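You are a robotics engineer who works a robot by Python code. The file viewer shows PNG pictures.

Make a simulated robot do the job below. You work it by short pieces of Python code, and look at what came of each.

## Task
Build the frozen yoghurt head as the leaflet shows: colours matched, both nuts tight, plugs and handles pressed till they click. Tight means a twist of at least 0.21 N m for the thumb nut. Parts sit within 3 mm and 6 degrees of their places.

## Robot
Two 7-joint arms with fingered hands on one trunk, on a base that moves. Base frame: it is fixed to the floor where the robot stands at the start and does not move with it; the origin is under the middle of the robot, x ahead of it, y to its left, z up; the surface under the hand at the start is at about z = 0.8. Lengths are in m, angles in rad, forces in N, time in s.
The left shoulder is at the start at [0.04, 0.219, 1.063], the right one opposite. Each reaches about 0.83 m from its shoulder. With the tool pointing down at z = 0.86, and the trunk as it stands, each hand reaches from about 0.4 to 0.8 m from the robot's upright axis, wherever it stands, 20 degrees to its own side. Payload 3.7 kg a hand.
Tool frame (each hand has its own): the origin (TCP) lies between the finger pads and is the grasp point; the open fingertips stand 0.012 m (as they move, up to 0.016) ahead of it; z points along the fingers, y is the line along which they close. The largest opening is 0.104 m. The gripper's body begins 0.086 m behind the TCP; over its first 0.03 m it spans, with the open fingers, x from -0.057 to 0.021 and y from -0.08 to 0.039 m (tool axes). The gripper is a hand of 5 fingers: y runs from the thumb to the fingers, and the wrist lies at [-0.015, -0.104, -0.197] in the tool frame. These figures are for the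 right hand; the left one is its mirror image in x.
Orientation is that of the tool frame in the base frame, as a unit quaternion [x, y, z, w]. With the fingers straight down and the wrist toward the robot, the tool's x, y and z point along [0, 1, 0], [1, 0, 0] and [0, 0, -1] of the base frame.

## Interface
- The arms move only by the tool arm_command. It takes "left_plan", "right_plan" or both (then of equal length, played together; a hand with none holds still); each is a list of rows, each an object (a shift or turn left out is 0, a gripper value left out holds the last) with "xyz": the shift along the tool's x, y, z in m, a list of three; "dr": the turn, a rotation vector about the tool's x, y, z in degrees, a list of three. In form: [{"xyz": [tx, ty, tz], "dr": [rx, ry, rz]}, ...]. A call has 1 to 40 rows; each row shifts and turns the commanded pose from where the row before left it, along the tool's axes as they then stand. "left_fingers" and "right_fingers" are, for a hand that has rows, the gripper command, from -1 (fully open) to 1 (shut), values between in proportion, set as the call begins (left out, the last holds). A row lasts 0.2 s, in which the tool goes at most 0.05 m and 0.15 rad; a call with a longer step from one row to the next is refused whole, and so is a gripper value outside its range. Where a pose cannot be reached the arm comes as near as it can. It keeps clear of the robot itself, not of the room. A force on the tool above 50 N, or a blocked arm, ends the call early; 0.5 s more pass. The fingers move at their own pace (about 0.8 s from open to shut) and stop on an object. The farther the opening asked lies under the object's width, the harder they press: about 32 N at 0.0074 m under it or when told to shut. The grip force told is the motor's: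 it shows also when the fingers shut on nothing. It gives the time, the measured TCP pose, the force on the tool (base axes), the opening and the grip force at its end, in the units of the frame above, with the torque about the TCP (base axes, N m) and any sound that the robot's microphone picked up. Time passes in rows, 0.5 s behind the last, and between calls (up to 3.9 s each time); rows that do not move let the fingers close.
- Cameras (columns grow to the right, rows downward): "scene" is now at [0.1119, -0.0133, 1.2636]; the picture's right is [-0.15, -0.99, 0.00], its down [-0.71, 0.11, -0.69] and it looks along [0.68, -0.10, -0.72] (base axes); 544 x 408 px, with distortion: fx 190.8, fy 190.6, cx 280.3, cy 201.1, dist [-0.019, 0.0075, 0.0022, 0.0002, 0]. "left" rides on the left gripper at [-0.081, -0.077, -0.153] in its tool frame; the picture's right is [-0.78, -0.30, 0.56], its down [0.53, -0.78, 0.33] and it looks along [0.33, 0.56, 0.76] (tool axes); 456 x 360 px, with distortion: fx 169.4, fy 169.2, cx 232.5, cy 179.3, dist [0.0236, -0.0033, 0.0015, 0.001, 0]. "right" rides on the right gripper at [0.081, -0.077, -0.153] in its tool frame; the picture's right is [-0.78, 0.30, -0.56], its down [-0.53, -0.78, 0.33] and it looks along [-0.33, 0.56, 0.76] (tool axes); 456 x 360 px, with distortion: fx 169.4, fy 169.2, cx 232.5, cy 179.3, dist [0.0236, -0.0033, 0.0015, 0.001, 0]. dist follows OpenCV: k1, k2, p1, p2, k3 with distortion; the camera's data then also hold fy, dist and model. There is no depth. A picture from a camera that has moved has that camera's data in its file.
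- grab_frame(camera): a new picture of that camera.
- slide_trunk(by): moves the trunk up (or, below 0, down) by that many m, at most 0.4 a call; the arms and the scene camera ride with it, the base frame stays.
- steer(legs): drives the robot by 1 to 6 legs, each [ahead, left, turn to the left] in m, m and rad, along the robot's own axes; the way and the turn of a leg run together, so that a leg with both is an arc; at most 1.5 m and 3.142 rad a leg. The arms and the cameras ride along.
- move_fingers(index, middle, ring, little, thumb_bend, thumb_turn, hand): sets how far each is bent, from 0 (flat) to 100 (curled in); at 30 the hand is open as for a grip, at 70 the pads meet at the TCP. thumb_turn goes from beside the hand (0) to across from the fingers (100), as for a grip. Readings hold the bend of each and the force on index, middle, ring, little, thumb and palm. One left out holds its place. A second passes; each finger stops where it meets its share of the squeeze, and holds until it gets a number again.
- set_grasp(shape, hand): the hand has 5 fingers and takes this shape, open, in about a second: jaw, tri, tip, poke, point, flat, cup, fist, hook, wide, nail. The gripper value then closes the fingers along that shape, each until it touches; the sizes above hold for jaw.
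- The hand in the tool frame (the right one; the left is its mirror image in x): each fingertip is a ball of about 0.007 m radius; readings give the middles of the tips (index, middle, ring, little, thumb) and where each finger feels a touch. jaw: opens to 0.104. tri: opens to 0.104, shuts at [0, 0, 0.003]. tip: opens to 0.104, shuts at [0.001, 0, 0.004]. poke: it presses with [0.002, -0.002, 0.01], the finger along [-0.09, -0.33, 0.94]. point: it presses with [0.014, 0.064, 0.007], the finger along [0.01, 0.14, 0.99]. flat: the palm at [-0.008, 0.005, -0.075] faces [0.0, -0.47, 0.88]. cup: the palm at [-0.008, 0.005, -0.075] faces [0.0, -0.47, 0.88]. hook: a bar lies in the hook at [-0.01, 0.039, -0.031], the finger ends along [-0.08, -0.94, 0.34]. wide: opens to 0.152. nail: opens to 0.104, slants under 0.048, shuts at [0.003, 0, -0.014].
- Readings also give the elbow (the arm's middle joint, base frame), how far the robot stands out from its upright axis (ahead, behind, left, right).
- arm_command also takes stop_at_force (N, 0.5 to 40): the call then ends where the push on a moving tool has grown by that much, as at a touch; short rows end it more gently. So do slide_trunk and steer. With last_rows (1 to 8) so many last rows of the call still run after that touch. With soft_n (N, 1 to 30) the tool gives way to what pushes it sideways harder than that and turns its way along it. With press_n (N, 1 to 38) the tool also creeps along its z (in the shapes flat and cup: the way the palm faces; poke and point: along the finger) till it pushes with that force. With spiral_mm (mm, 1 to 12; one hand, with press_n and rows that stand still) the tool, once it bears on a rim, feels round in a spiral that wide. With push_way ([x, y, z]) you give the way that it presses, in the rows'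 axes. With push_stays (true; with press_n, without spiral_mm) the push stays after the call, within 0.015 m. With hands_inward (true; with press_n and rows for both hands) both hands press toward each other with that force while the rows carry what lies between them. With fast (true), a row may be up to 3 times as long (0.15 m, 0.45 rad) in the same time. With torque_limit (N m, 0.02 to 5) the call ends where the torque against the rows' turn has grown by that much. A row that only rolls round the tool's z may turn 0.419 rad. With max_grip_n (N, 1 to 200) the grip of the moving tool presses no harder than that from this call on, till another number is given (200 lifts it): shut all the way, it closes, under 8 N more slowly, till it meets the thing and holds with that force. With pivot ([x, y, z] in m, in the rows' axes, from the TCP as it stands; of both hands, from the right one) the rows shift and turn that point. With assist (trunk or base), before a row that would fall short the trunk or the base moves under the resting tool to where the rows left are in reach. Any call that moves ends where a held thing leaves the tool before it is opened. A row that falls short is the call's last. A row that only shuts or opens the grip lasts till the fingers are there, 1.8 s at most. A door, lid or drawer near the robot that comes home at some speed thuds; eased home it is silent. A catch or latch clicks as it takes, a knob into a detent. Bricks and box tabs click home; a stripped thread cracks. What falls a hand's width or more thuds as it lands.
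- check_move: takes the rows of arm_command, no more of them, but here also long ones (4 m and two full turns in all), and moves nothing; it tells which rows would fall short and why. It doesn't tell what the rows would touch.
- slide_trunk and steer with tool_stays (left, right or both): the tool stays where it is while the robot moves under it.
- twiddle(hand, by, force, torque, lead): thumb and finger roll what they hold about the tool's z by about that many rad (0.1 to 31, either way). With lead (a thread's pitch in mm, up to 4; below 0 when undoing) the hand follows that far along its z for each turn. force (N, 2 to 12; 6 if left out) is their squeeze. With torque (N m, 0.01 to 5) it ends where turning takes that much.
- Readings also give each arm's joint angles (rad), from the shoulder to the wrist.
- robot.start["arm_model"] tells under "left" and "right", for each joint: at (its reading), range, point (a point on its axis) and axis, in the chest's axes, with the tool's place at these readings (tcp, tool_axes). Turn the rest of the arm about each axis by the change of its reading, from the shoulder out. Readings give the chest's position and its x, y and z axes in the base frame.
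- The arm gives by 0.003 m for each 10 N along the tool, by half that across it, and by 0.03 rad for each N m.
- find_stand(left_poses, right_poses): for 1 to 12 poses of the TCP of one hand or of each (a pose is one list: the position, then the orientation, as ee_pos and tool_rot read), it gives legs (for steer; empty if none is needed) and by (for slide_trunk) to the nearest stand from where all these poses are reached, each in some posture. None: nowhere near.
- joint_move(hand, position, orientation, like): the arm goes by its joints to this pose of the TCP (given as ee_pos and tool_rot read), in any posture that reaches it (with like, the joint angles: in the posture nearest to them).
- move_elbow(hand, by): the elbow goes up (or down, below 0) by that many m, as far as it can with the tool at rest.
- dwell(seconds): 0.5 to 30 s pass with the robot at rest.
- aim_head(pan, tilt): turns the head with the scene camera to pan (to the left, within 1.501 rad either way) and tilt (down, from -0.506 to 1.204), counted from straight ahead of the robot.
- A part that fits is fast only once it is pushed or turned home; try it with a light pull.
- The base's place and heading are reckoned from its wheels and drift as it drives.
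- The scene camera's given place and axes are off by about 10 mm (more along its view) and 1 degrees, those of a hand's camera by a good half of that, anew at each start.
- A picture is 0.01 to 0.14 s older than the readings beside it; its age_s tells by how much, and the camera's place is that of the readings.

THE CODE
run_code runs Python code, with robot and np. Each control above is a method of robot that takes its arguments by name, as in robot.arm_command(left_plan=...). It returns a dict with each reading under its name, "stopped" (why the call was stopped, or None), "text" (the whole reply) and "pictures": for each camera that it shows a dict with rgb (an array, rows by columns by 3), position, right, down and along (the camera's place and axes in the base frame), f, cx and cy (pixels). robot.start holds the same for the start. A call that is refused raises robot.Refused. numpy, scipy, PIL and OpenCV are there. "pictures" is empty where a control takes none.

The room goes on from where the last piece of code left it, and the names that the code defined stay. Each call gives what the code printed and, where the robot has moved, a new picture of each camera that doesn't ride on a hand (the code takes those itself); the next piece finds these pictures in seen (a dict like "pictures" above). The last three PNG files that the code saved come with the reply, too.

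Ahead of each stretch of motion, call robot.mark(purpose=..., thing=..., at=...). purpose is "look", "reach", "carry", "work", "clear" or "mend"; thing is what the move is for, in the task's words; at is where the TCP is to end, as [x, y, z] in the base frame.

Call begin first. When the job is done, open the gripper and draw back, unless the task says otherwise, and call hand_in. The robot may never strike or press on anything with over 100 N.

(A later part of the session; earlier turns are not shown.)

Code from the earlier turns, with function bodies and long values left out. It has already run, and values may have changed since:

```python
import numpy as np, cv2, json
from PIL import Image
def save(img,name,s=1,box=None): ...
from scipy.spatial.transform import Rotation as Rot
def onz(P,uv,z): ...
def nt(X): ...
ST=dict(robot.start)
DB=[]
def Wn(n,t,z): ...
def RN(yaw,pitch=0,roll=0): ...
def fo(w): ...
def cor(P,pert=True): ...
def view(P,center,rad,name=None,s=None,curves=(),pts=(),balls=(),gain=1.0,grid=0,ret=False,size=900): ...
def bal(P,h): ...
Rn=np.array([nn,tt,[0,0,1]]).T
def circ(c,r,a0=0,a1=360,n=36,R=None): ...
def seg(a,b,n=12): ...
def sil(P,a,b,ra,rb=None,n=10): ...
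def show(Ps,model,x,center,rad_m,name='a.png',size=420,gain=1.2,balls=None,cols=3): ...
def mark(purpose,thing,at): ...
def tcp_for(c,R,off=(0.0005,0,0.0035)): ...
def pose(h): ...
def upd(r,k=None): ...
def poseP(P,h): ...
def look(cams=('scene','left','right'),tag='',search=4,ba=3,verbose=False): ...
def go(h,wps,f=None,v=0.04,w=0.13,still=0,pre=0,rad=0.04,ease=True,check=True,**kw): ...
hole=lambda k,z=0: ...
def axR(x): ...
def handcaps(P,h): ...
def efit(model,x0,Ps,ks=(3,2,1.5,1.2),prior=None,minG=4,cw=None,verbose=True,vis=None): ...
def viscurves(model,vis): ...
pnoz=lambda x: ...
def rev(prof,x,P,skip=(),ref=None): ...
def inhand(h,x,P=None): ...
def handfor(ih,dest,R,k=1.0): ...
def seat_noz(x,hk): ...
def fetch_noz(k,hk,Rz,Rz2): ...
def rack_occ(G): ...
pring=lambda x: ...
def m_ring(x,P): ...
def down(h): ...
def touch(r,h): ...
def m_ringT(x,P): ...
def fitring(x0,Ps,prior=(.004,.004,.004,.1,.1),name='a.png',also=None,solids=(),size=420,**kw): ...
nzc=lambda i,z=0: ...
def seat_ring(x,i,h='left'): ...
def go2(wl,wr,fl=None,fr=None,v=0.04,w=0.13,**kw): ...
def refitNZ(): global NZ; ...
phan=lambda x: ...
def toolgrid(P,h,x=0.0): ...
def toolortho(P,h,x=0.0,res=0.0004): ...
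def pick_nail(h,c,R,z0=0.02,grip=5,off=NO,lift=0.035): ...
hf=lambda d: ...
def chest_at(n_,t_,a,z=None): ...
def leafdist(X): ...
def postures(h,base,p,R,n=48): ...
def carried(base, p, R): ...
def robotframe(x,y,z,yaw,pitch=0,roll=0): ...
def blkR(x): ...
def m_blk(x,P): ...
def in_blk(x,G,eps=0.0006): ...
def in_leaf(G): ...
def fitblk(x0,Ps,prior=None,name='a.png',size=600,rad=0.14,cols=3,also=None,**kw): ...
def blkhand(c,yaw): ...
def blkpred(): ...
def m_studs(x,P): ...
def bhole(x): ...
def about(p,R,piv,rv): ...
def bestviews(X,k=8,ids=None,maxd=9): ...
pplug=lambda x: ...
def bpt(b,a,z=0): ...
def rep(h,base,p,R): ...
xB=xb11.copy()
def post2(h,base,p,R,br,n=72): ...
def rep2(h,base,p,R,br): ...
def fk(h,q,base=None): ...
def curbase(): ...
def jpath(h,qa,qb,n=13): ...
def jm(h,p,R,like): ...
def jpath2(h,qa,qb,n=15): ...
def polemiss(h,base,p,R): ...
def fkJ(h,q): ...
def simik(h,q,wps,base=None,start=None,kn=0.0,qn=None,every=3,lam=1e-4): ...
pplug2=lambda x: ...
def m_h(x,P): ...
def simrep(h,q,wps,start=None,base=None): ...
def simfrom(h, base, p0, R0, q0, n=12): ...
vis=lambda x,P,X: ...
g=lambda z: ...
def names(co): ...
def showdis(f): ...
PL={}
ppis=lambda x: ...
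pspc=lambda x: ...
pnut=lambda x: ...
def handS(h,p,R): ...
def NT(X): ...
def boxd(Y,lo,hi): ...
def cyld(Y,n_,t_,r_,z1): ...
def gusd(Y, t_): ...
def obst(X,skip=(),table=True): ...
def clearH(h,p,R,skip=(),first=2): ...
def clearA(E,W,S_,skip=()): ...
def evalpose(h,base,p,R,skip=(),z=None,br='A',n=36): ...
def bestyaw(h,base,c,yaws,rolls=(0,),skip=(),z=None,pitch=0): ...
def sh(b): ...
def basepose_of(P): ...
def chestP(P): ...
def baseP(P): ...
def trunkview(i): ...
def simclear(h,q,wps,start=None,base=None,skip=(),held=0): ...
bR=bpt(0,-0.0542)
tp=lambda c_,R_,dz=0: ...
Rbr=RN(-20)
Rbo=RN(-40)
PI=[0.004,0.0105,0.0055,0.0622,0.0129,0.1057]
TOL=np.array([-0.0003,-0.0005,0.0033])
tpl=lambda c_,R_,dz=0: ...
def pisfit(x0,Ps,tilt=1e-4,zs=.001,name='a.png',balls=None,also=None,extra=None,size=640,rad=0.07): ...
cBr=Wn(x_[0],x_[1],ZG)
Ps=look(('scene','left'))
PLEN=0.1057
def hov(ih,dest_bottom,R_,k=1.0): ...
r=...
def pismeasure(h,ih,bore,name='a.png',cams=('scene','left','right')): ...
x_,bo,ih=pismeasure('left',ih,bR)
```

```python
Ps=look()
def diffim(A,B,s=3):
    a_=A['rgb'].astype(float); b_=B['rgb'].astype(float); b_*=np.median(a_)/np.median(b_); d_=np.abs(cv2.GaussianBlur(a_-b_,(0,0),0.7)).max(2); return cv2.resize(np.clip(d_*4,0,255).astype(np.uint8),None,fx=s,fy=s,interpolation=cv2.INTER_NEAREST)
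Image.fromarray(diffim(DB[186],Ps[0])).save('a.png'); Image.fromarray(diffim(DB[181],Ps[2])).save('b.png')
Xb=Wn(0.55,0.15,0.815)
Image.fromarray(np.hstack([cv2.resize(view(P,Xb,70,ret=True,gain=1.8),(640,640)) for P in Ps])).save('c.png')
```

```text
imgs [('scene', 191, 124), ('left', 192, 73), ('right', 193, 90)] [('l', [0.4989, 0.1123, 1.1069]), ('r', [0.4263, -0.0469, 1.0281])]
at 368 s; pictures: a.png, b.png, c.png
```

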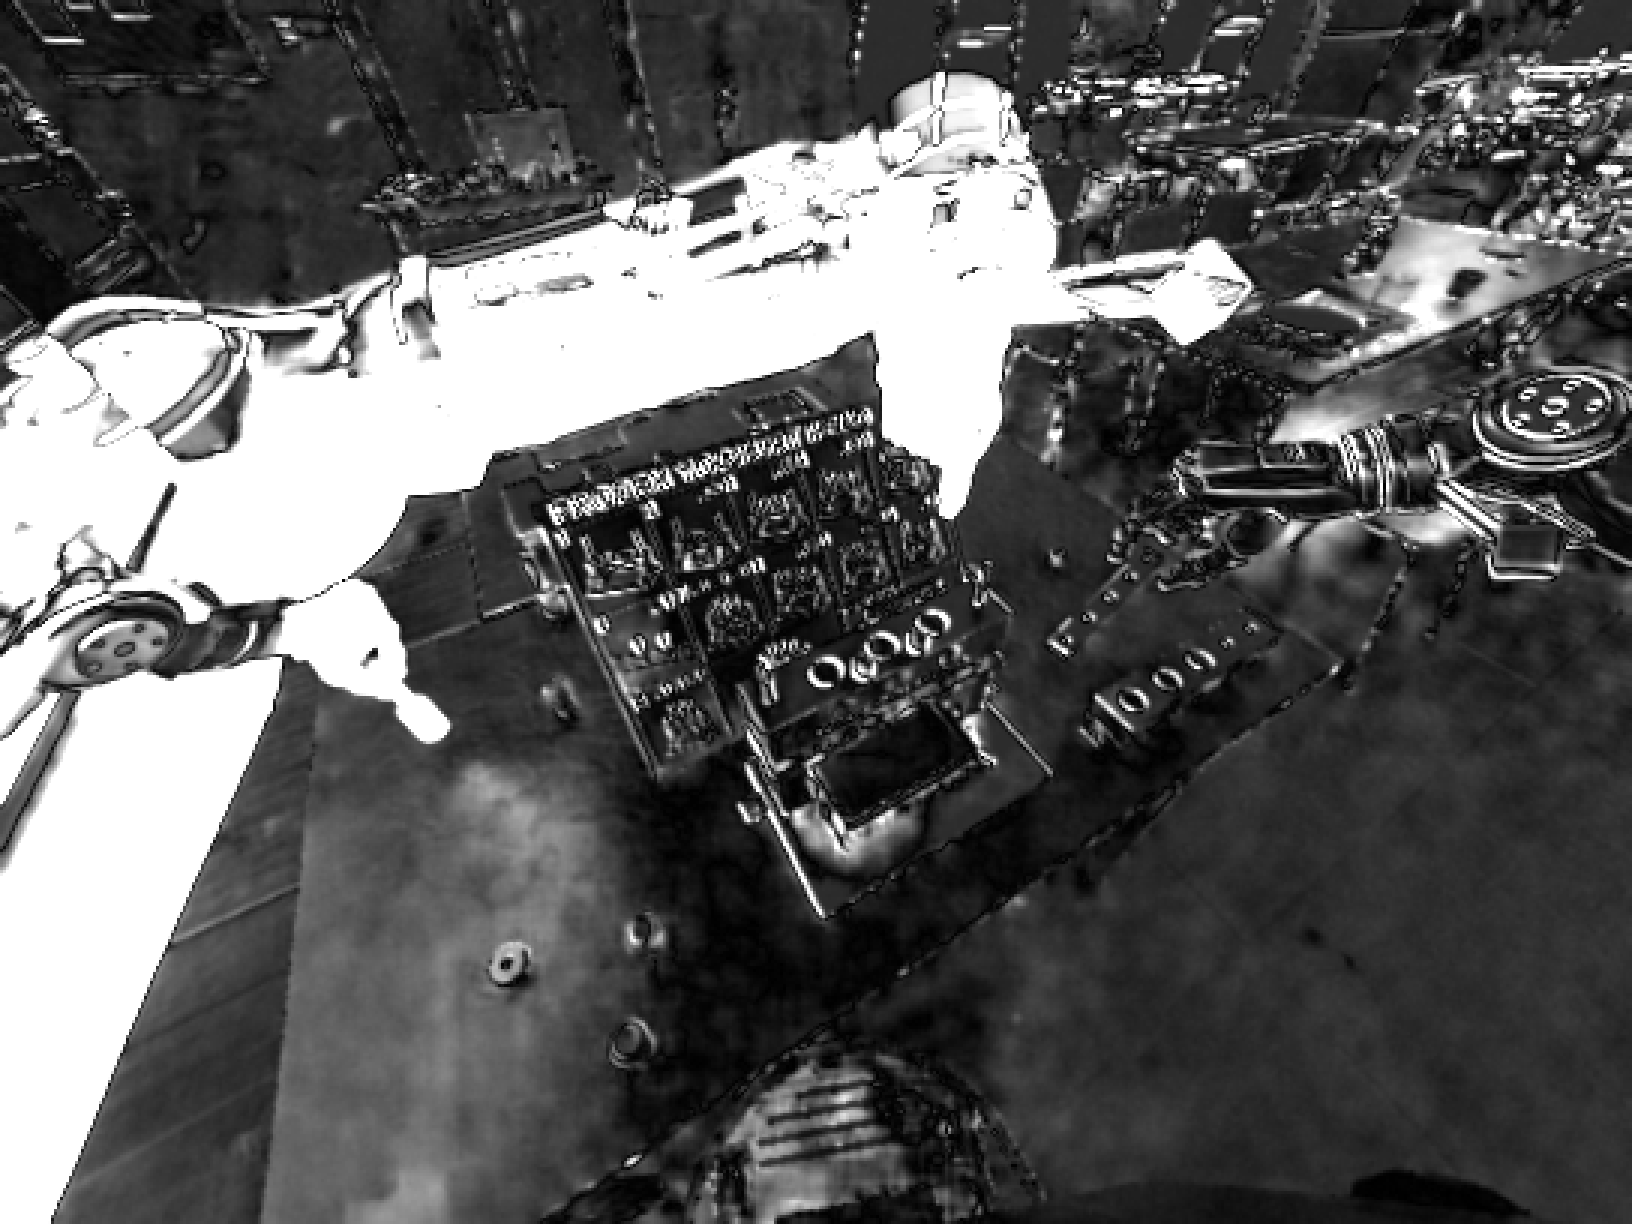

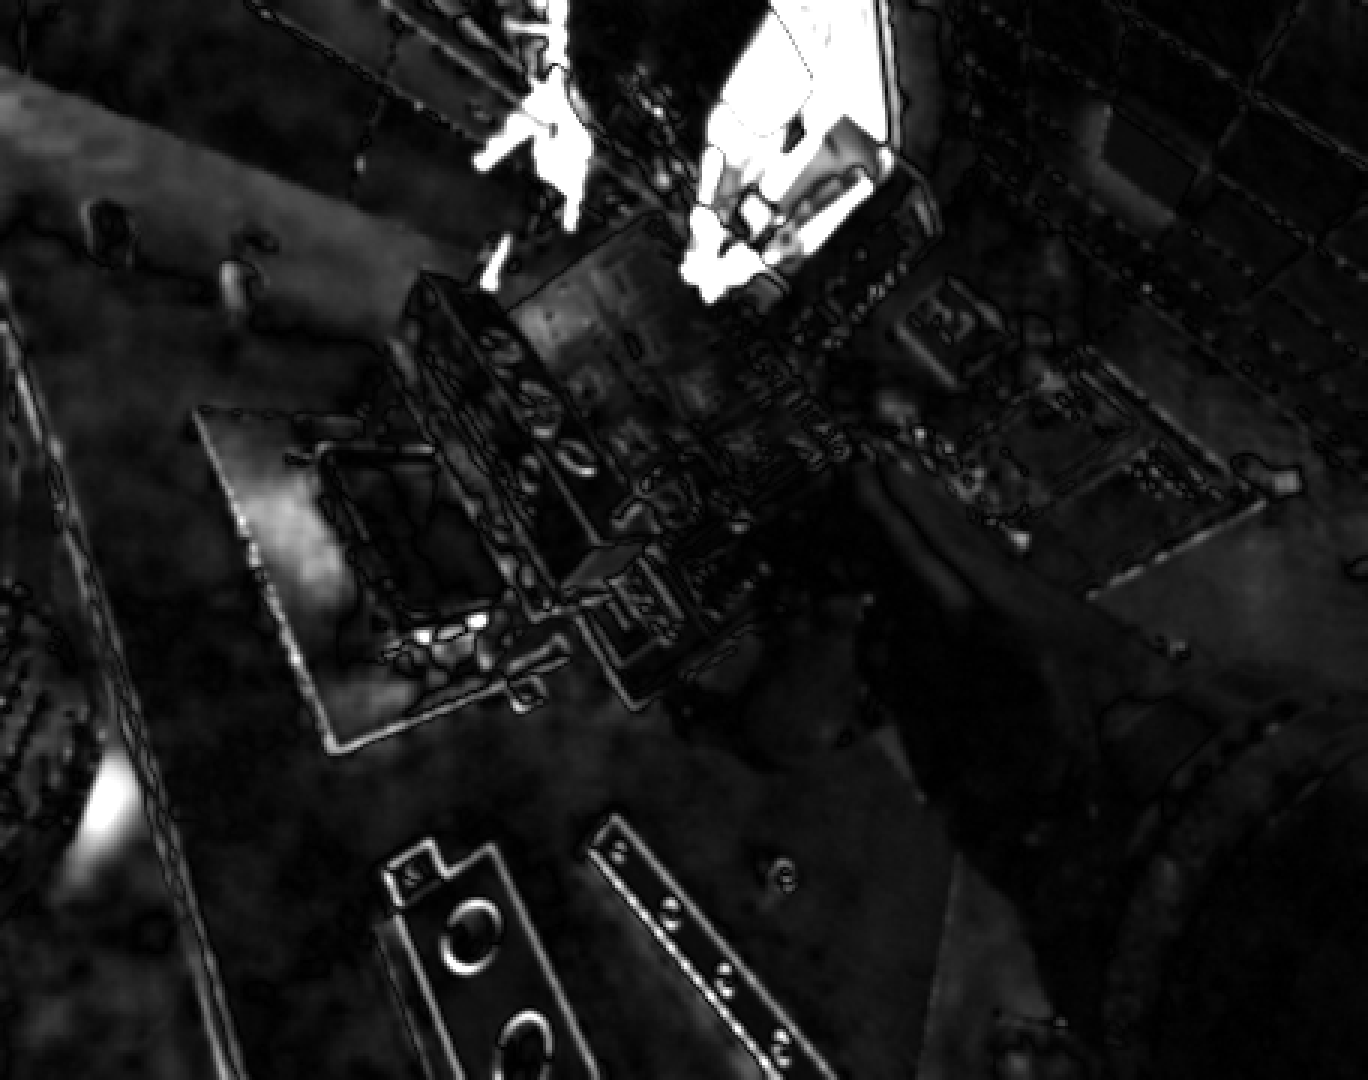

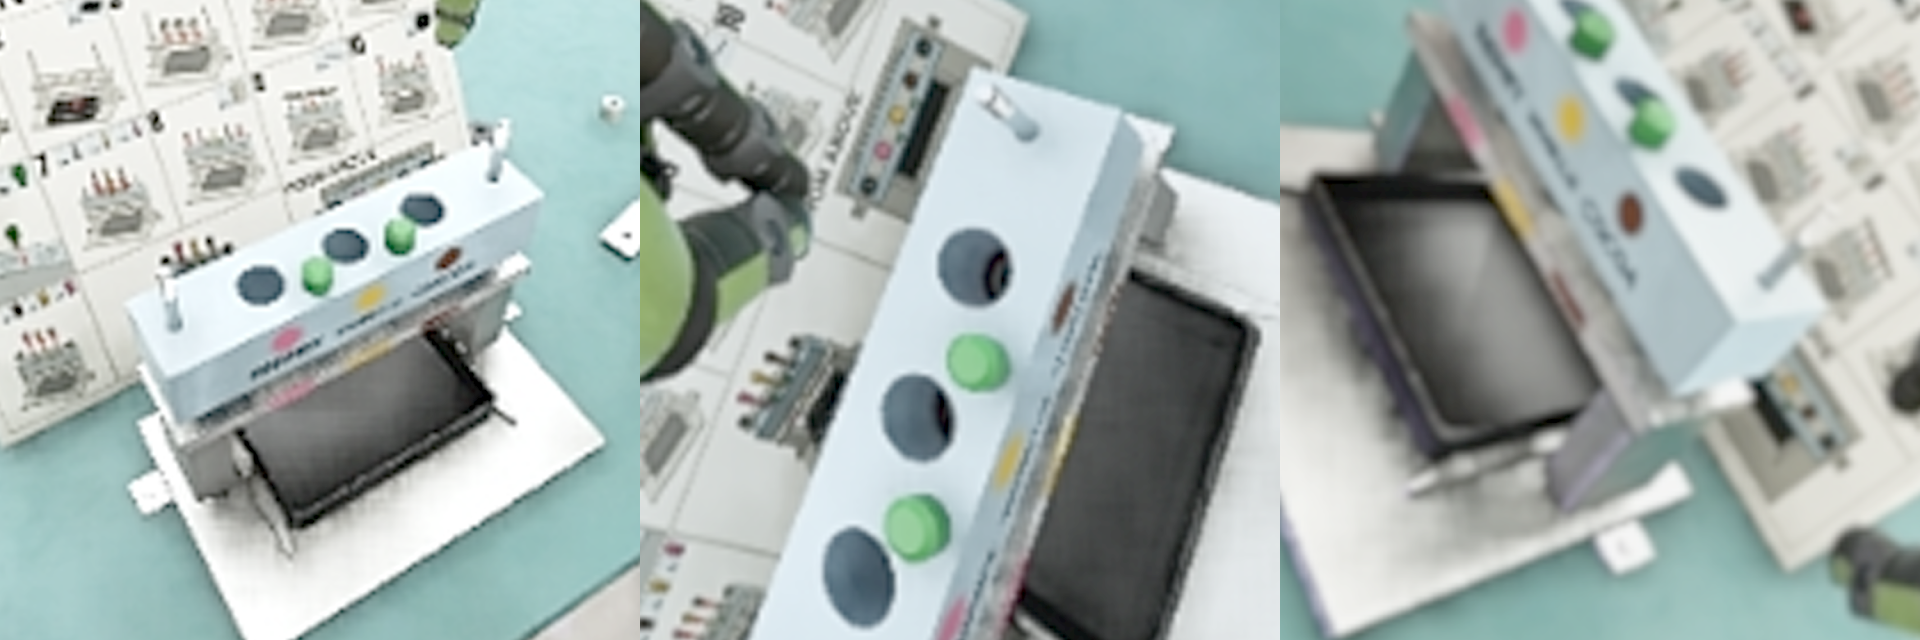

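```python
pL=Wn(0.63,0.17,1.125); RL_=RN(-40)
print(clearH('left',pL,RL_)); simclear('left',ST['left_joint angles'],[(pL,RL_)])
mark('mend','brown piston',pL)
r=go('left',[(pL,RL_)],f=fo(0.04))
Ps=look(); save(Ps[1]['rgb'],'a.png',3)
```

```text
(np.float64(0.10405674241119944), 'leaf')
  j2max 0.20 err 0.000 marg j2 0.41 hand leaf 0.104 arm studL 0.211 end [1.77, 0.2, -1.33, 1.34, 1.24, -1.43, 0.8]
t=369.1 stopped: None | 
  left nt [0.6299 0.1688 1.125 ] F [1.0, -0.3, -0.1] M [0.03, 0.02, 0.01] w 0.0399 gf 0.1 ff [0.0, 0.0, 0.0, 0.1, 0.0, 0.0]
   err mm [-0.2 -2.3  0. ] deg [-0.1  0.4 -0.1] q [ 1.76  0.21 -1.31  1.37  1.22 -1.45  0.81]
imgs [('scene', 194, 123), ('left', 195, 132), ('right', 196, 94)] [('l', [0.6298, 0.1695, 1.1241]), ('r', [0.4262, -0.0469, 1.028])]
at 369 s; pictures: scene, a.png
```

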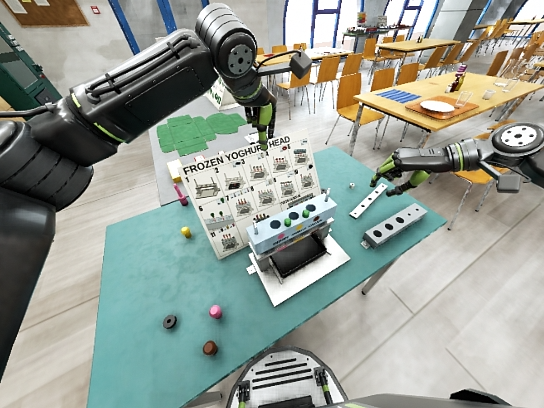

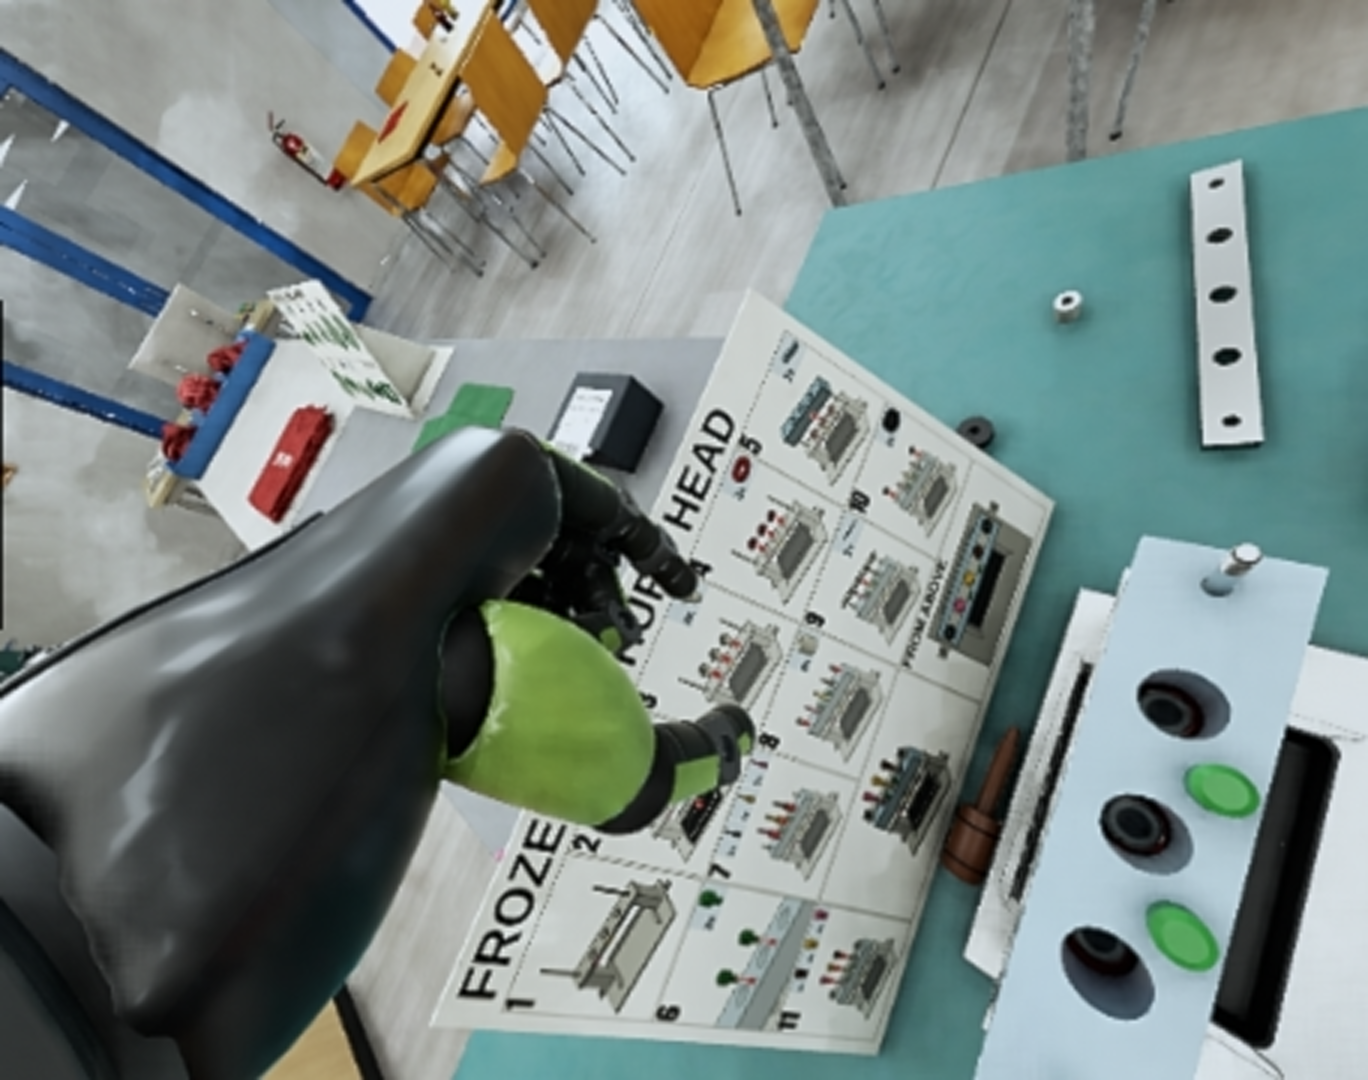

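```python
G=cor(DB[195]); print('cam',nt(G['position']))
def PX(u,v): return np.array([(u+.5)/3-.5,(v+.5)/3-.5])
print('body end',nt(onz(G,PX(960,875),0.814)),'shoulder',nt(onz(G,PX(980,818),0.814)),'tip',nt(onz(G,PX(1016,730),0.807)))
print('plate corners',nt(onz(G,PX(963,955),0.808)),nt(onz(G,PX(1080,589),0.808)))
print('leaf bottom',nt(onz(G,PX(880,1053),0.803)),nt(onz(G,PX(1055,503),0.803)))
print('shelf back',nt(onz(G,PX(1124,570),0.9)),nt(onz(G,PX(984,1022),0.9)))
def lying(nb,tb,zb,az,el):
    a_=np.array([np.cos(el)*np.cos(az),np.cos(el)*np.sin(az),np.sin(el)]); top=np.array([nb,tb,zb])+a_*PLEN; return top,a_
# model: bottom-face centre, azimuth, elevation
def axmodel(y):
    top,a_=lying(*y[:5]); return top,a_
def m_ly(y,P):
    top,a_=axmodel(y); A_w=Rn@a_; T_w=Wn(*top); u_=np.cross(A_w,[0,0,1]); u_/=np.linalg.norm(u_); R_=np.c_[u_,np.cross(A_w,u_),A_w]
    f_=lambda s:T_w-A_w*s
    return sil(P,f_(0.001),f_(0.0095),PI[0],n=4)+sil(P,f_(0.012),f_(0.058),PI[2],n=14)+sil(P,f_(0.064),f_(0.104),PI[4],n=14)+[seg(f_(0)-u_*0.003,f_(0)+u_*0.003,4),seg(f_(PLEN)-u_*0.010,f_(PLEN)+u_*0.010,6)]
b0=nt(onz(G,PX(960,875),0.814)); t0=nt(onz(G,PX(1016,730),0.814))
yl=efit(m_ly,np.r_[b0,np.arctan2(*(t0-b0)[[1,0]]),0],[DB[195]],prior=[.005,.005,1e-4,.1,1e-3]); print(yl,axmodel(yl))
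show([DB[195]],m_ly,yl,Wn(0.565,0.2,0.814),0.09,'a.png',size=1100,gain=1.6)
```

```text
cam [0.531  0.1537 1.2663]
body end [0.5614 0.256  0.814 ] shoulder [0.5614 0.2153 0.814 ] tip [0.5592 0.1487 0.807 ]
plate corners [0.5461 0.3008 0.808 ] [0.552  0.0349 0.808 ]
leaf bottom [0.572  0.3897 0.803 ] [ 0.5858 -0.0296  0.803 ]
shelf back [0.5321 0.0413 0.9   ] [0.5265 0.2921 0.9   ]
fit [ 0.5603  0.2577  0.814  -1.5923 -0.    ] sd [0.4 0.7 0.1 6.2 1. ] res [(195, 0.24, 67)]
[ 0.5603  0.2577  0.814  -1.5923 -0.    ] (array([0.558, 0.152, 0.814]), array([-0.0215, -0.9998, -0.    ]))
at 369 s; pictures: a.png
```

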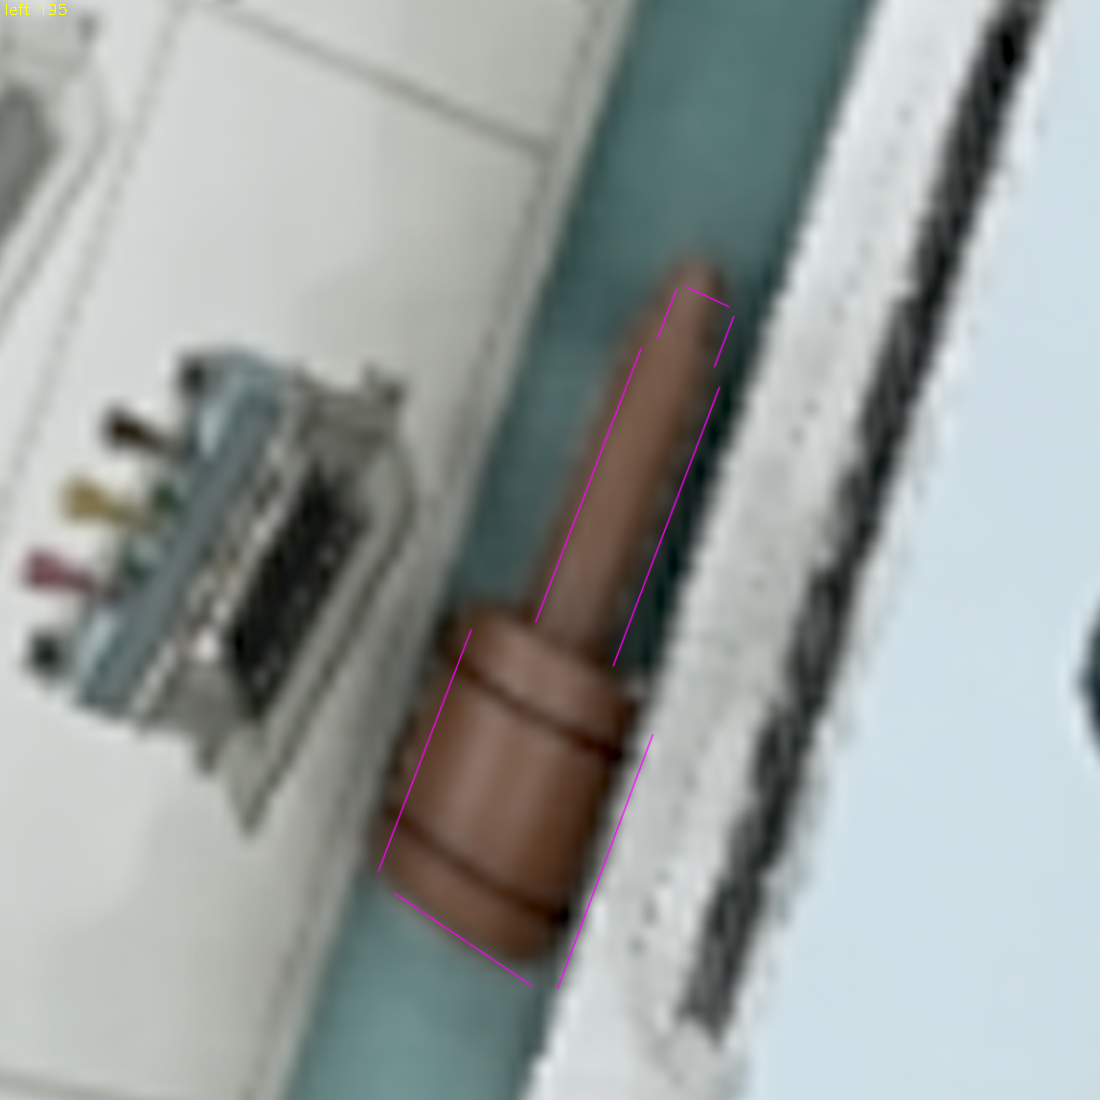

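```python
r=upd(robot.set_grasp(shape='tri',hand='left')); print(r['left_fingertips'],r['left_bend'],r['left_grip_width'])
Ps=look(); p,R=pose('left')
def grid_tool(p,R,xv,ys=(-0.08,-0.04,0,0.04,0.08),zs=(0,-0.04,-0.08,-0.12)):
    return [seg(p+R@np.array([xv,y_,zs[0]]),p+R@np.array([xv,y_,zs[-1]]),6) for y_ in ys]+[seg(p+R@np.array([xv,ys[0],z_]),p+R@np.array([xv,ys[-1],z_]),6) for z_ in zs]
view(Ps[0],p+R@np.array([0,0,-0.07]),60,'a.png',balls=bal(Ps[0],'left'),gain=1.8,size=1000)
view(Ps[2],p+R@np.array([0,0,-0.07]),70,'b.png',balls=bal(Ps[2],'left'),gain=1.8,size=1000)
pr_,Rr_=poseP(DB[192],'right'); view(DB[192],pr_+Rr_@np.array([0,0,-0.06]),80,'c.png',balls=bal(DB[192],'right'),gain=1.8,size=1000)
print('cams in left tool',R.T@(cor(Ps[0])['position']-p),R.T@(cor(Ps[2])['position']-p),'left cam in right tool',Rr_.T@(cor(DB[192])['position']-pr_))
```

```text
[[-0.0083, 0.059, 0.0023], [0.0097, 0.0545, 0.0035], [0.0256, -0.0066, -0.0562], [0.036, -0.0084, -0.0613], [-0.0006, -0.0593, 0.0019]] [30.0, 34.0, 95.0, 96.0, 34.0, 98.0] 0.0954
imgs [('scene', 197, 122), ('left', 198, 132), ('right', 199, 96)] [('l', [0.6295, 0.1695, 1.124]), ('r', [0.426, -0.0469, 1.0281])]
a.png img 197 x0,y0,s 204 50 8
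b.png img 199 x0,y0,s 212 -13 7
c.png img 192 x0,y0,s 325 -6 6
cams in left tool [-0.1278 -0.4187 -0.23  ] [-0.421  -0.124  -0.0211] left cam in right tool [ 0.1254  0.1541 -0.1748]
at 370 s; pictures: scene, a.png, b.png, c.png
```

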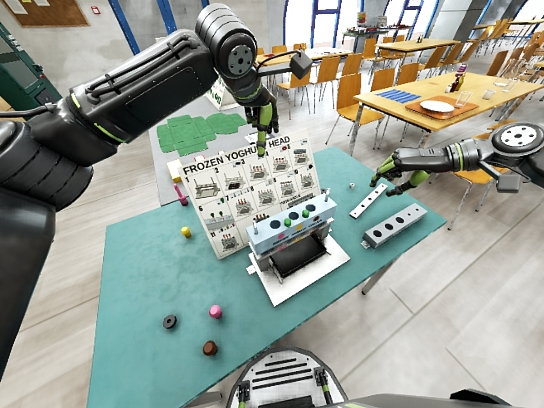

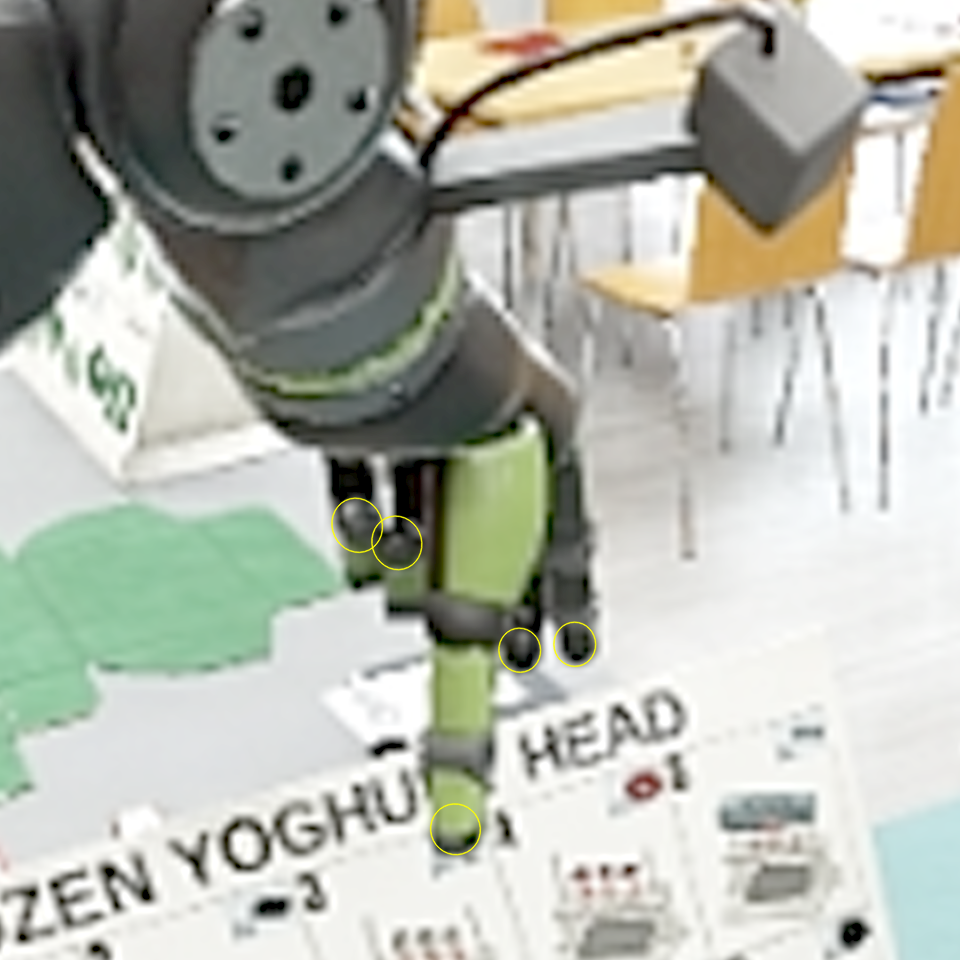

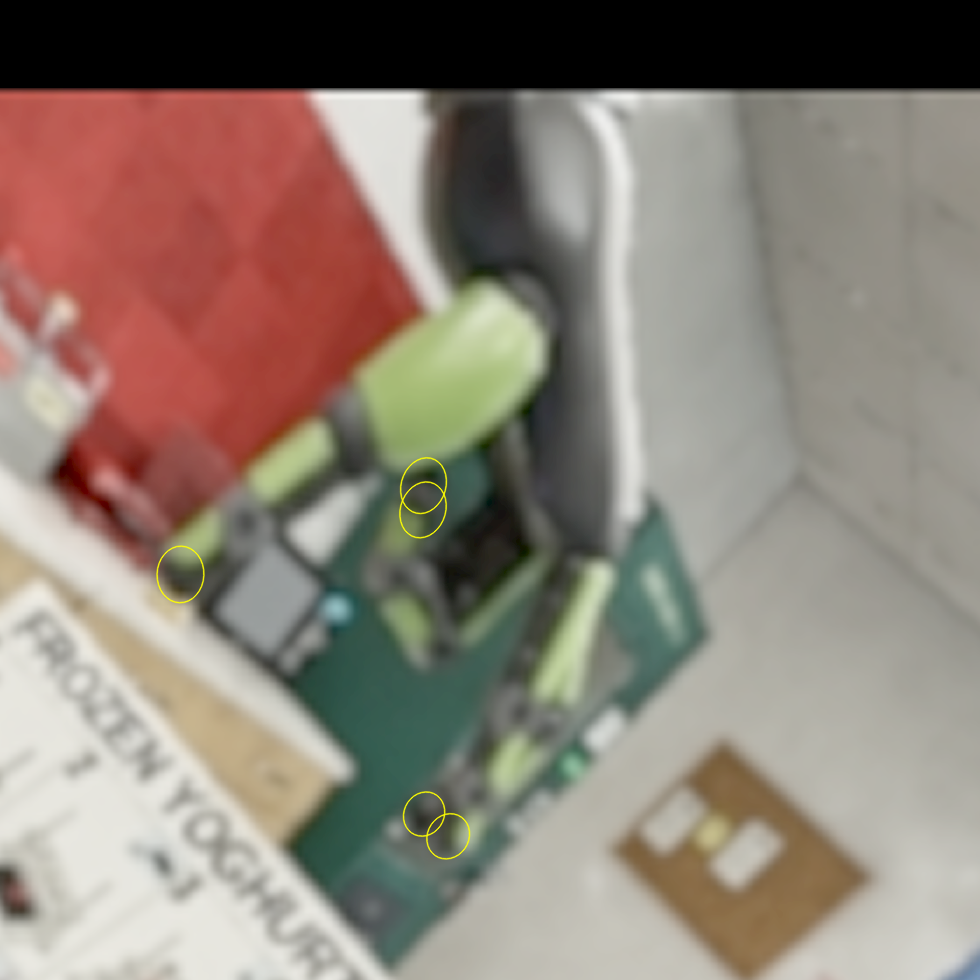

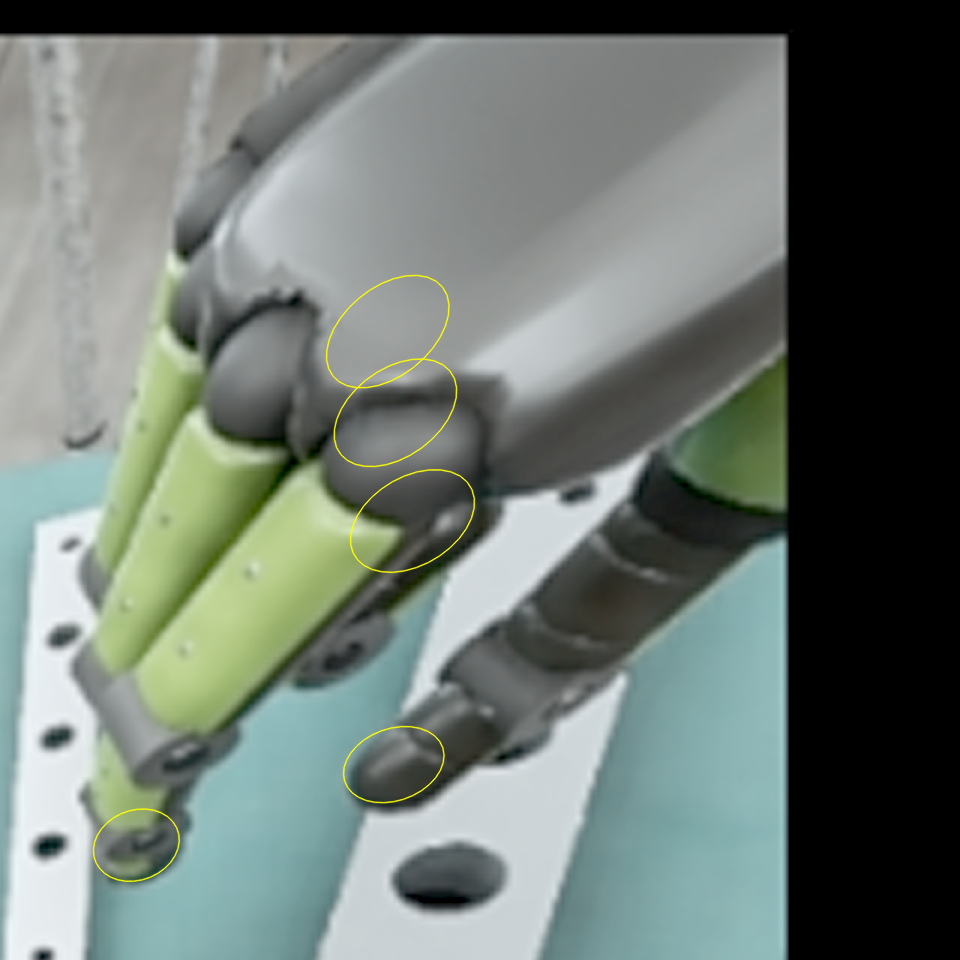

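```python
HS2=np.array([[-.007,.037,.003,.007],[.010,.037,.003,.007],[0,-.037,.002,.007],[-.008,.045,-.035,.009],[.010,.046,-.035,.009],[.027,.022,-.03,.008],[.027,0,-.036,.007],[.042,.022,-.042,.0075],[.039,0,-.045,.007],[.046,.022,-.08,.011],[-.011,.025,-.085,.012],[-.004,-.045,-.05,.013],[-.004,-.035,-.08,.019],[.043,-.01,-.105,.015],[-.006,-.01,-.105,.015],[.015,-.05,-.135,.035],[.015,-.075,-.16,.04],[.015,-.104,-.197,.055],[-.086,-.085,-.164,.025],[-.045,-.085,-.168,.010]])
def gapclear(p,R):
    X=HS2[:,:3]@R.T+p; r_=HS2[:,3]; Y=NT(X); Yb=(X-bpt(0,0))@(Rn@Rot.from_euler('z',xB[5]).as_matrix())
    o_,e1,e2=PL['leaf']; d_=X-o_; lf=np.sqrt(np.maximum(0,np.abs(d_@e1)-0.211)**2+np.maximum(0,np.abs(d_@e2)-0.153)**2+(d_@np.cross(e1,e2))**2)-r_
    bk=boxd(Yb,(-0.03,-0.127,-0.17),(0.029,0.127,0))-r_; st=cyld(Y,0.498,0.2745,0.004,1.014)-r_
    return np.round([lf.min(),bk.min(),st.min()],4),lf.argmin(),bk.argmin()
cLy=Wn(0.5612,0.2345,0.820); OFV=np.array([0.0015,0,0.003])
for yaw in(-90,-96,-100):
    for pitch in(4,8):
        for roll in(0,3,6):
            R_=RN(yaw,pitch,roll); p_=tcp_for(cLy,R_,OFV); print(yaw,pitch,roll,gapclear(p_,R_),min(gapclear(p_+[0,0,z_],R_)[0].min() for z_ in np.arange(0,0.25,0.01)))
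RG=RN(-96,7,3); pG=tcp_for(cLy,RG,OFV)
ql=simclear('left',ST['left_joint angles'],[(pG+[0,0,0.24],RN(-85,5,2),0.04),(pG+[0,0,0.06],RG,0.02),(pG,RG)],skip=('brownP',))
ql2=simclear('left',ql,[(pG+Rn@np.array([-0.004,0.17,0]),RG,0.05),(pG+Rn@np.array([0.0,0.30,0]),RN(-80,7,3))],start=(pG,RG),skip=('brownP',))
```

```text
-90 4 0 (array([0.0025, 0.0087, 0.0325]), np.int64(7), np.int64(10)) 0.0025
-90 4 3 (array([0.0056, 0.0041, 0.0304]), np.int64(7), np.int64(10)) 0.0041
-90 4 6 (array([ 0.0087, -0.0011,  0.0261]), np.int64(7), np.int64(15)) -0.0011
-90 8 0 (array([0.003 , 0.0088, 0.035 ]), np.int64(7), np.int64(10)) 0.003
-90 8 3 (array([0.0061, 0.0042, 0.0307]), np.int64(7), np.int64(10)) 0.0042
-90 8 6 (array([ 0.0092, -0.0003,  0.0264]), np.int64(7), np.int64(10)) -0.0003
-96 4 0 (array([0.0045, 0.0068, 0.0375]), np.int64(7), np.int64(10)) 0.0045
-96 4 3 (array([0.0076, 0.0022, 0.0347]), np.int64(7), np.int64(10)) 0.0022
-96 4 6 (array([ 0.0105, -0.0023,  0.0304]), np.int64(2), np.int64(10)) -0.0023
-96 8 0 (array([0.0047, 0.0076, 0.0399]), np.int64(7), np.int64(10)) 0.0047
-96 8 3 (array([0.0077, 0.003 , 0.0355]), np.int64(7), np.int64(10)) 0.003
-96 8 6 (array([ 0.0092, -0.0015,  0.03  ]), np.int64(2), np.int64(10)) -0.0015
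-100 4 0 (array([0.0059, 0.0056, 0.0414]), np.int64(8), np.int64(10)) 0.0056
-100 4 3 (array([0.0083, 0.0011, 0.0376]), np.int64(2), np.int64(10)) 0.0011
-100 4 6 (array([ 0.0083, -0.0033,  0.0326]), np.int64(2), np.int64(10)) -0.0033
-100 8 0 (array([0.0051, 0.0069, 0.0428]), np.int64(8), np.int64(10)) 0.0051
-100 8 3 (array([0.007 , 0.0023, 0.0372]), np.int64(2), np.int64(10)) 0.0023
-100 8 6 (array([ 0.007 , -0.0021,  0.0316]), np.int64(2), np.int64(10)) -0.0021
  j2max 0.58 err 0.000 marg j6 0.57 hand blk -0.007 arm blk 0.039 end [1.06, 0.55, -1.37, 1.63, 1.35, -0.77, -0.38]
  j2max 1.46 err 0.000 marg j4 0.49 hand blk -0.008 arm blk 0.039 end [0.79, 1.46, -1.3, 2.02, 1.82, -0.49, -0.85]
at 370 s; pictures: none, as the robot has not moved
```

```python
B7=curbase(); skipB=('brownP',)
def ev(h,c_,R_,off,skip=skipB,base=None):
    p_=tcp_for(c_,R_,off); o_=evalpose(h,base or curbase(),p_,R_,skip,n=36); ch=clearH(h,p_,R_,skip)
    return 'hand %s %.3f | '%(ch[1],ch[0])+('none' if not o_ else 'n=%d m%.2f arm %s %.3f q %s elb %s'%(len(o_),o_[0][1],o_[0][2][1],o_[0][2][0],np.round(o_[0][3],1).tolist(),np.round(o_[0][4],2).tolist()))
for c_ in (Wn(0.60,0.56,0.814),Wn(0.70,0.60,0.814)):
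    for yaw,roll in((0,50),(-20,50),(-35,50),(-20,40),(-35,40),(-50,-33),(-70,-33)): print(np.round(nt(c_),2),yaw,roll,ev('left',c_,RN(yaw,0,roll),TOL))
for yaw,roll in((0,-40),(-30,-40),(-60,-40),(-30,-50),(-60,57),(-90,57),(-110,57)): print('bore',yaw,roll,ev('left',bR+[0,0,0.02],RN(yaw,0,roll),TOL))
```

```text
[0.6  0.56 0.81] 0 50 hand table 0.019 | n=7 m0.17 arm blk 0.071 q [1.6, 0.5, -2.4, 1.9, 0.9, -1.8, 1.7] elb [0.54, 0.62, 1.16]
[0.6  0.56 0.81] -20 50 hand pinkH -0.004 | n=16 m0.21 arm pinkH 0.062 q [1.5, 0.7, -2.3, 2.1, 0.4, -1.8, 1.5] elb [0.53, 0.68, 1.14]
[0.6  0.56 0.81] -35 50 hand pinkH -0.014 | n=15 m0.29 arm pinkH 0.073 q [0.2, 0.8, -0.8, 2.2, -0.3, -1.6, 0.4] elb [0.35, 0.78, 0.94]
[0.6  0.56 0.81] -20 40 hand pinkH 0.018 | n=15 m0.33 arm pinkH 0.091 q [1.4, 0.9, -2.1, 2.2, 0.3, -1.7, 1.4] elb [0.51, 0.74, 1.12]
[0.6  0.56 0.81] -35 40 hand pinkH 0.016 | n=15 m0.25 arm table 0.070 q [-0.0, 0.7, -0.4, 2.3, -0.2, -1.5, 0.2] elb [0.31, 0.78, 0.92]
[0.6  0.56 0.81] -50 -33 hand table 0.024 | n=17 m0.78 arm table 0.122 q [0.1, 1.0, -0.1, 1.6, 1.7, -1.2, -0.4] elb [0.35, 0.82, 0.98]
[0.6  0.56 0.81] -70 -33 hand table 0.024 | n=15 m0.52 arm table 0.122 q [0.4, 0.9, -0.3, 1.3, 1.8, -1.5, -0.7] elb [0.4, 0.79, 0.99]
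[0.7  0.6  0.81] 0 50 hand leaf 0.000 | n=17 m0.26 arm leaf 0.034 q [0.4, 0.5, -0.5, 1.6, -0.4, -1.8, 0.3] elb [0.4, 0.67, 0.91]
[0.7  0.6  0.81] -20 50 hand table 0.019 | n=16 m0.45 arm leaf 0.092 q [0.4, 0.8, -0.8, 1.9, -0.2, -1.6, 0.4] elb [0.4, 0.75, 0.96]
[0.7  0.6  0.81] -35 50 hand table 0.019 | n=16 m0.55 arm table 0.103 q [0.2, 0.9, -0.6, 2.0, -0.2, -1.3, 0.3] elb [0.37, 0.79, 0.96]
[0.7  0.6  0.81] -20 40 hand table 0.022 | n=16 m0.53 arm leaf 0.114 q [0.5, 0.9, -0.9, 1.9, 0.1, -1.5, 0.6] elb [0.42, 0.78, 1.0]
[0.7  0.6  0.81] -35 40 hand table 0.022 | n=16 m0.55 arm table 0.126 q [0.3, 1.0, -0.7, 2.0, 0.1, -1.2, 0.4] elb [0.39, 0.81, 1.0]
[0.7  0.6  0.81] -50 -33 hand table 0.024 | n=22 m0.52 arm table 0.127 q [0.6, 0.8, -0.2, 1.0, 1.6, -1.5, -0.7] elb [0.43, 0.76, 0.99]
[0.7  0.6  0.81] -70 -33 hand table 0.024 | n=26 m0.44 arm table 0.124 q [1.1, 0.8, -1.4, 0.5, 2.4, -1.5, -1.2] elb [0.5, 0.72, 1.07]
bore 0 -40 hand blk 0.024 | n=14 m0.44 arm studL 0.094 q [1.6, 0.2, -1.7, 1.9, 0.6, -1.4, 2.6] elb [0.53, 0.51, 1.18]
bore -30 -40 hand blk 0.027 | n=15 m0.66 arm studL 0.067 q [1.3, 0.3, -1.3, 1.9, 0.8, -1.0, 1.6] elb [0.53, 0.57, 1.07]
bore -60 -40 hand studR 0.029 | n=14 m0.73 arm studL 0.083 q [1.5, 0.3, -1.5, 1.5, 1.7, -0.7, 0.6] elb [0.54, 0.56, 1.13]
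bore -30 -50 hand studL 0.015 | n=16 m0.64 arm studL 0.043 q [0.9, 0.3, -1.0, 1.9, 0.7, -1.0, 1.4] elb [0.49, 0.57, 0.98]
bore -60 57 hand studR -0.001 | n=6 m0.07 arm studL 0.066 q [1.3, -0.3, -1.5, 1.5, 0.2, -1.9, 0.5] elb [0.45, 0.38, 1.09]
bore -90 57 hand studR 0.016 | n=15 m0.35 arm studL 0.098 q [1.6, -0.1, -1.8, 1.9, 0.4, -1.5, 0.5] elb [0.51, 0.45, 1.17]
bore -110 57 hand blk 0.024 | n=18 m0.48 arm studL 0.090 q [1.9, 0.1, -2.0, 2.0, 0.3, -1.0, 0.7] elb [0.52, 0.49, 1.24]
at 370 s; pictures: none, as the robot has not moved
```

```python
RG=RN(-93,6,1); pG=tcp_for(cLy,RG,OFV)
mark('mend','brown piston',pG)
r=go('left',[(pG+[0,0,0.25],RN(-88,5,1),0.03),(pG+[0,0,0.16],RG)],f=fo(0.06))
Ps=look(('scene','left')); print(r['left_fingertips'],r['left_bend'],gapclear(*pose('left')))
r=go('left',[(pG+[0,0,0.14],RG,0.005),(pG+[0,0,0.055],RG)],v=0.005,stop_at_force=3,ease=False)
Ps=look(); print(r['left_fingertips'],gapclear(*pose('left')))
save(Ps[1]['rgb'],'a.png',3); view(Ps[0],Wn(0.56,0.28,0.93),80,'b.png',gain=1.4,size=1000)
```

```text
t=372.9 stopped: None | 
  left nt [0.561  0.2359 0.9832] F [-0.3, -0.4, 0.0] M [-0.06, -0.02, -0.03] w 0.0589 gf 0.1 ff [0.1, 0.1, 0.0, 0.0, 0.0, 0.1]
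   err mm [2.6 2.1 0.5] deg [ 0.2 -0.4  0.3] q [ 1.34  0.58 -1.24  1.78  1.48 -1.06 -0.13]
imgs [('scene', 200, 79), ('left', 201, 37)] [('l', [0.5614, 0.2364, 0.9832])]
[[-0.0077, 0.0366, 0.004], [0.0084, 0.0374, 0.0045], [0.0253, -0.0074, -0.0549], [0.0361, -0.0076, -0.0617], [0.0003, -0.0369, 0.0032]] [47.0, 47.0, 95.0, 96.0, 47.0, 100.0] (array([0.0836, 0.0225, 0.0467]), np.int64(7), np.int64(0))
t=377.8 stopped: None | 
  left nt [0.5603 0.2346 0.8788] F [-1.4, -0.1, 0.7] M [-0.02, -0.01, -0.03] w 0.0589 gf 0.1 ff [0.1, 0.1, 0.0, 0.0, 0.0, 0.0]
   err mm [ 1.3 -0.7  1.7] deg [-0.1 -0.  -0.2] q [ 1.14  0.57 -1.31  1.73  1.35 -0.9  -0.23]
imgs [('scene', 202, 93), ('left', 203, 25), ('right', 204, 72)] [('l', [0.56, 0.2337, 0.879]), ('r', [0.4258, -0.0468, 1.0281])]
[[-0.0077, 0.0366, 0.004], [0.0084, 0.0374, 0.0045], [0.0253, -0.0074, -0.0549], [0.0361, -0.0076, -0.0617], [0.0003, -0.0369, 0.0032]] (array([0.0326, 0.0066, 0.036 ]), np.int64(7), np.int64(10))
b.png img 202 x0,y0,s 167 145 6
at 378 s; pictures: scene, a.png, b.png
```

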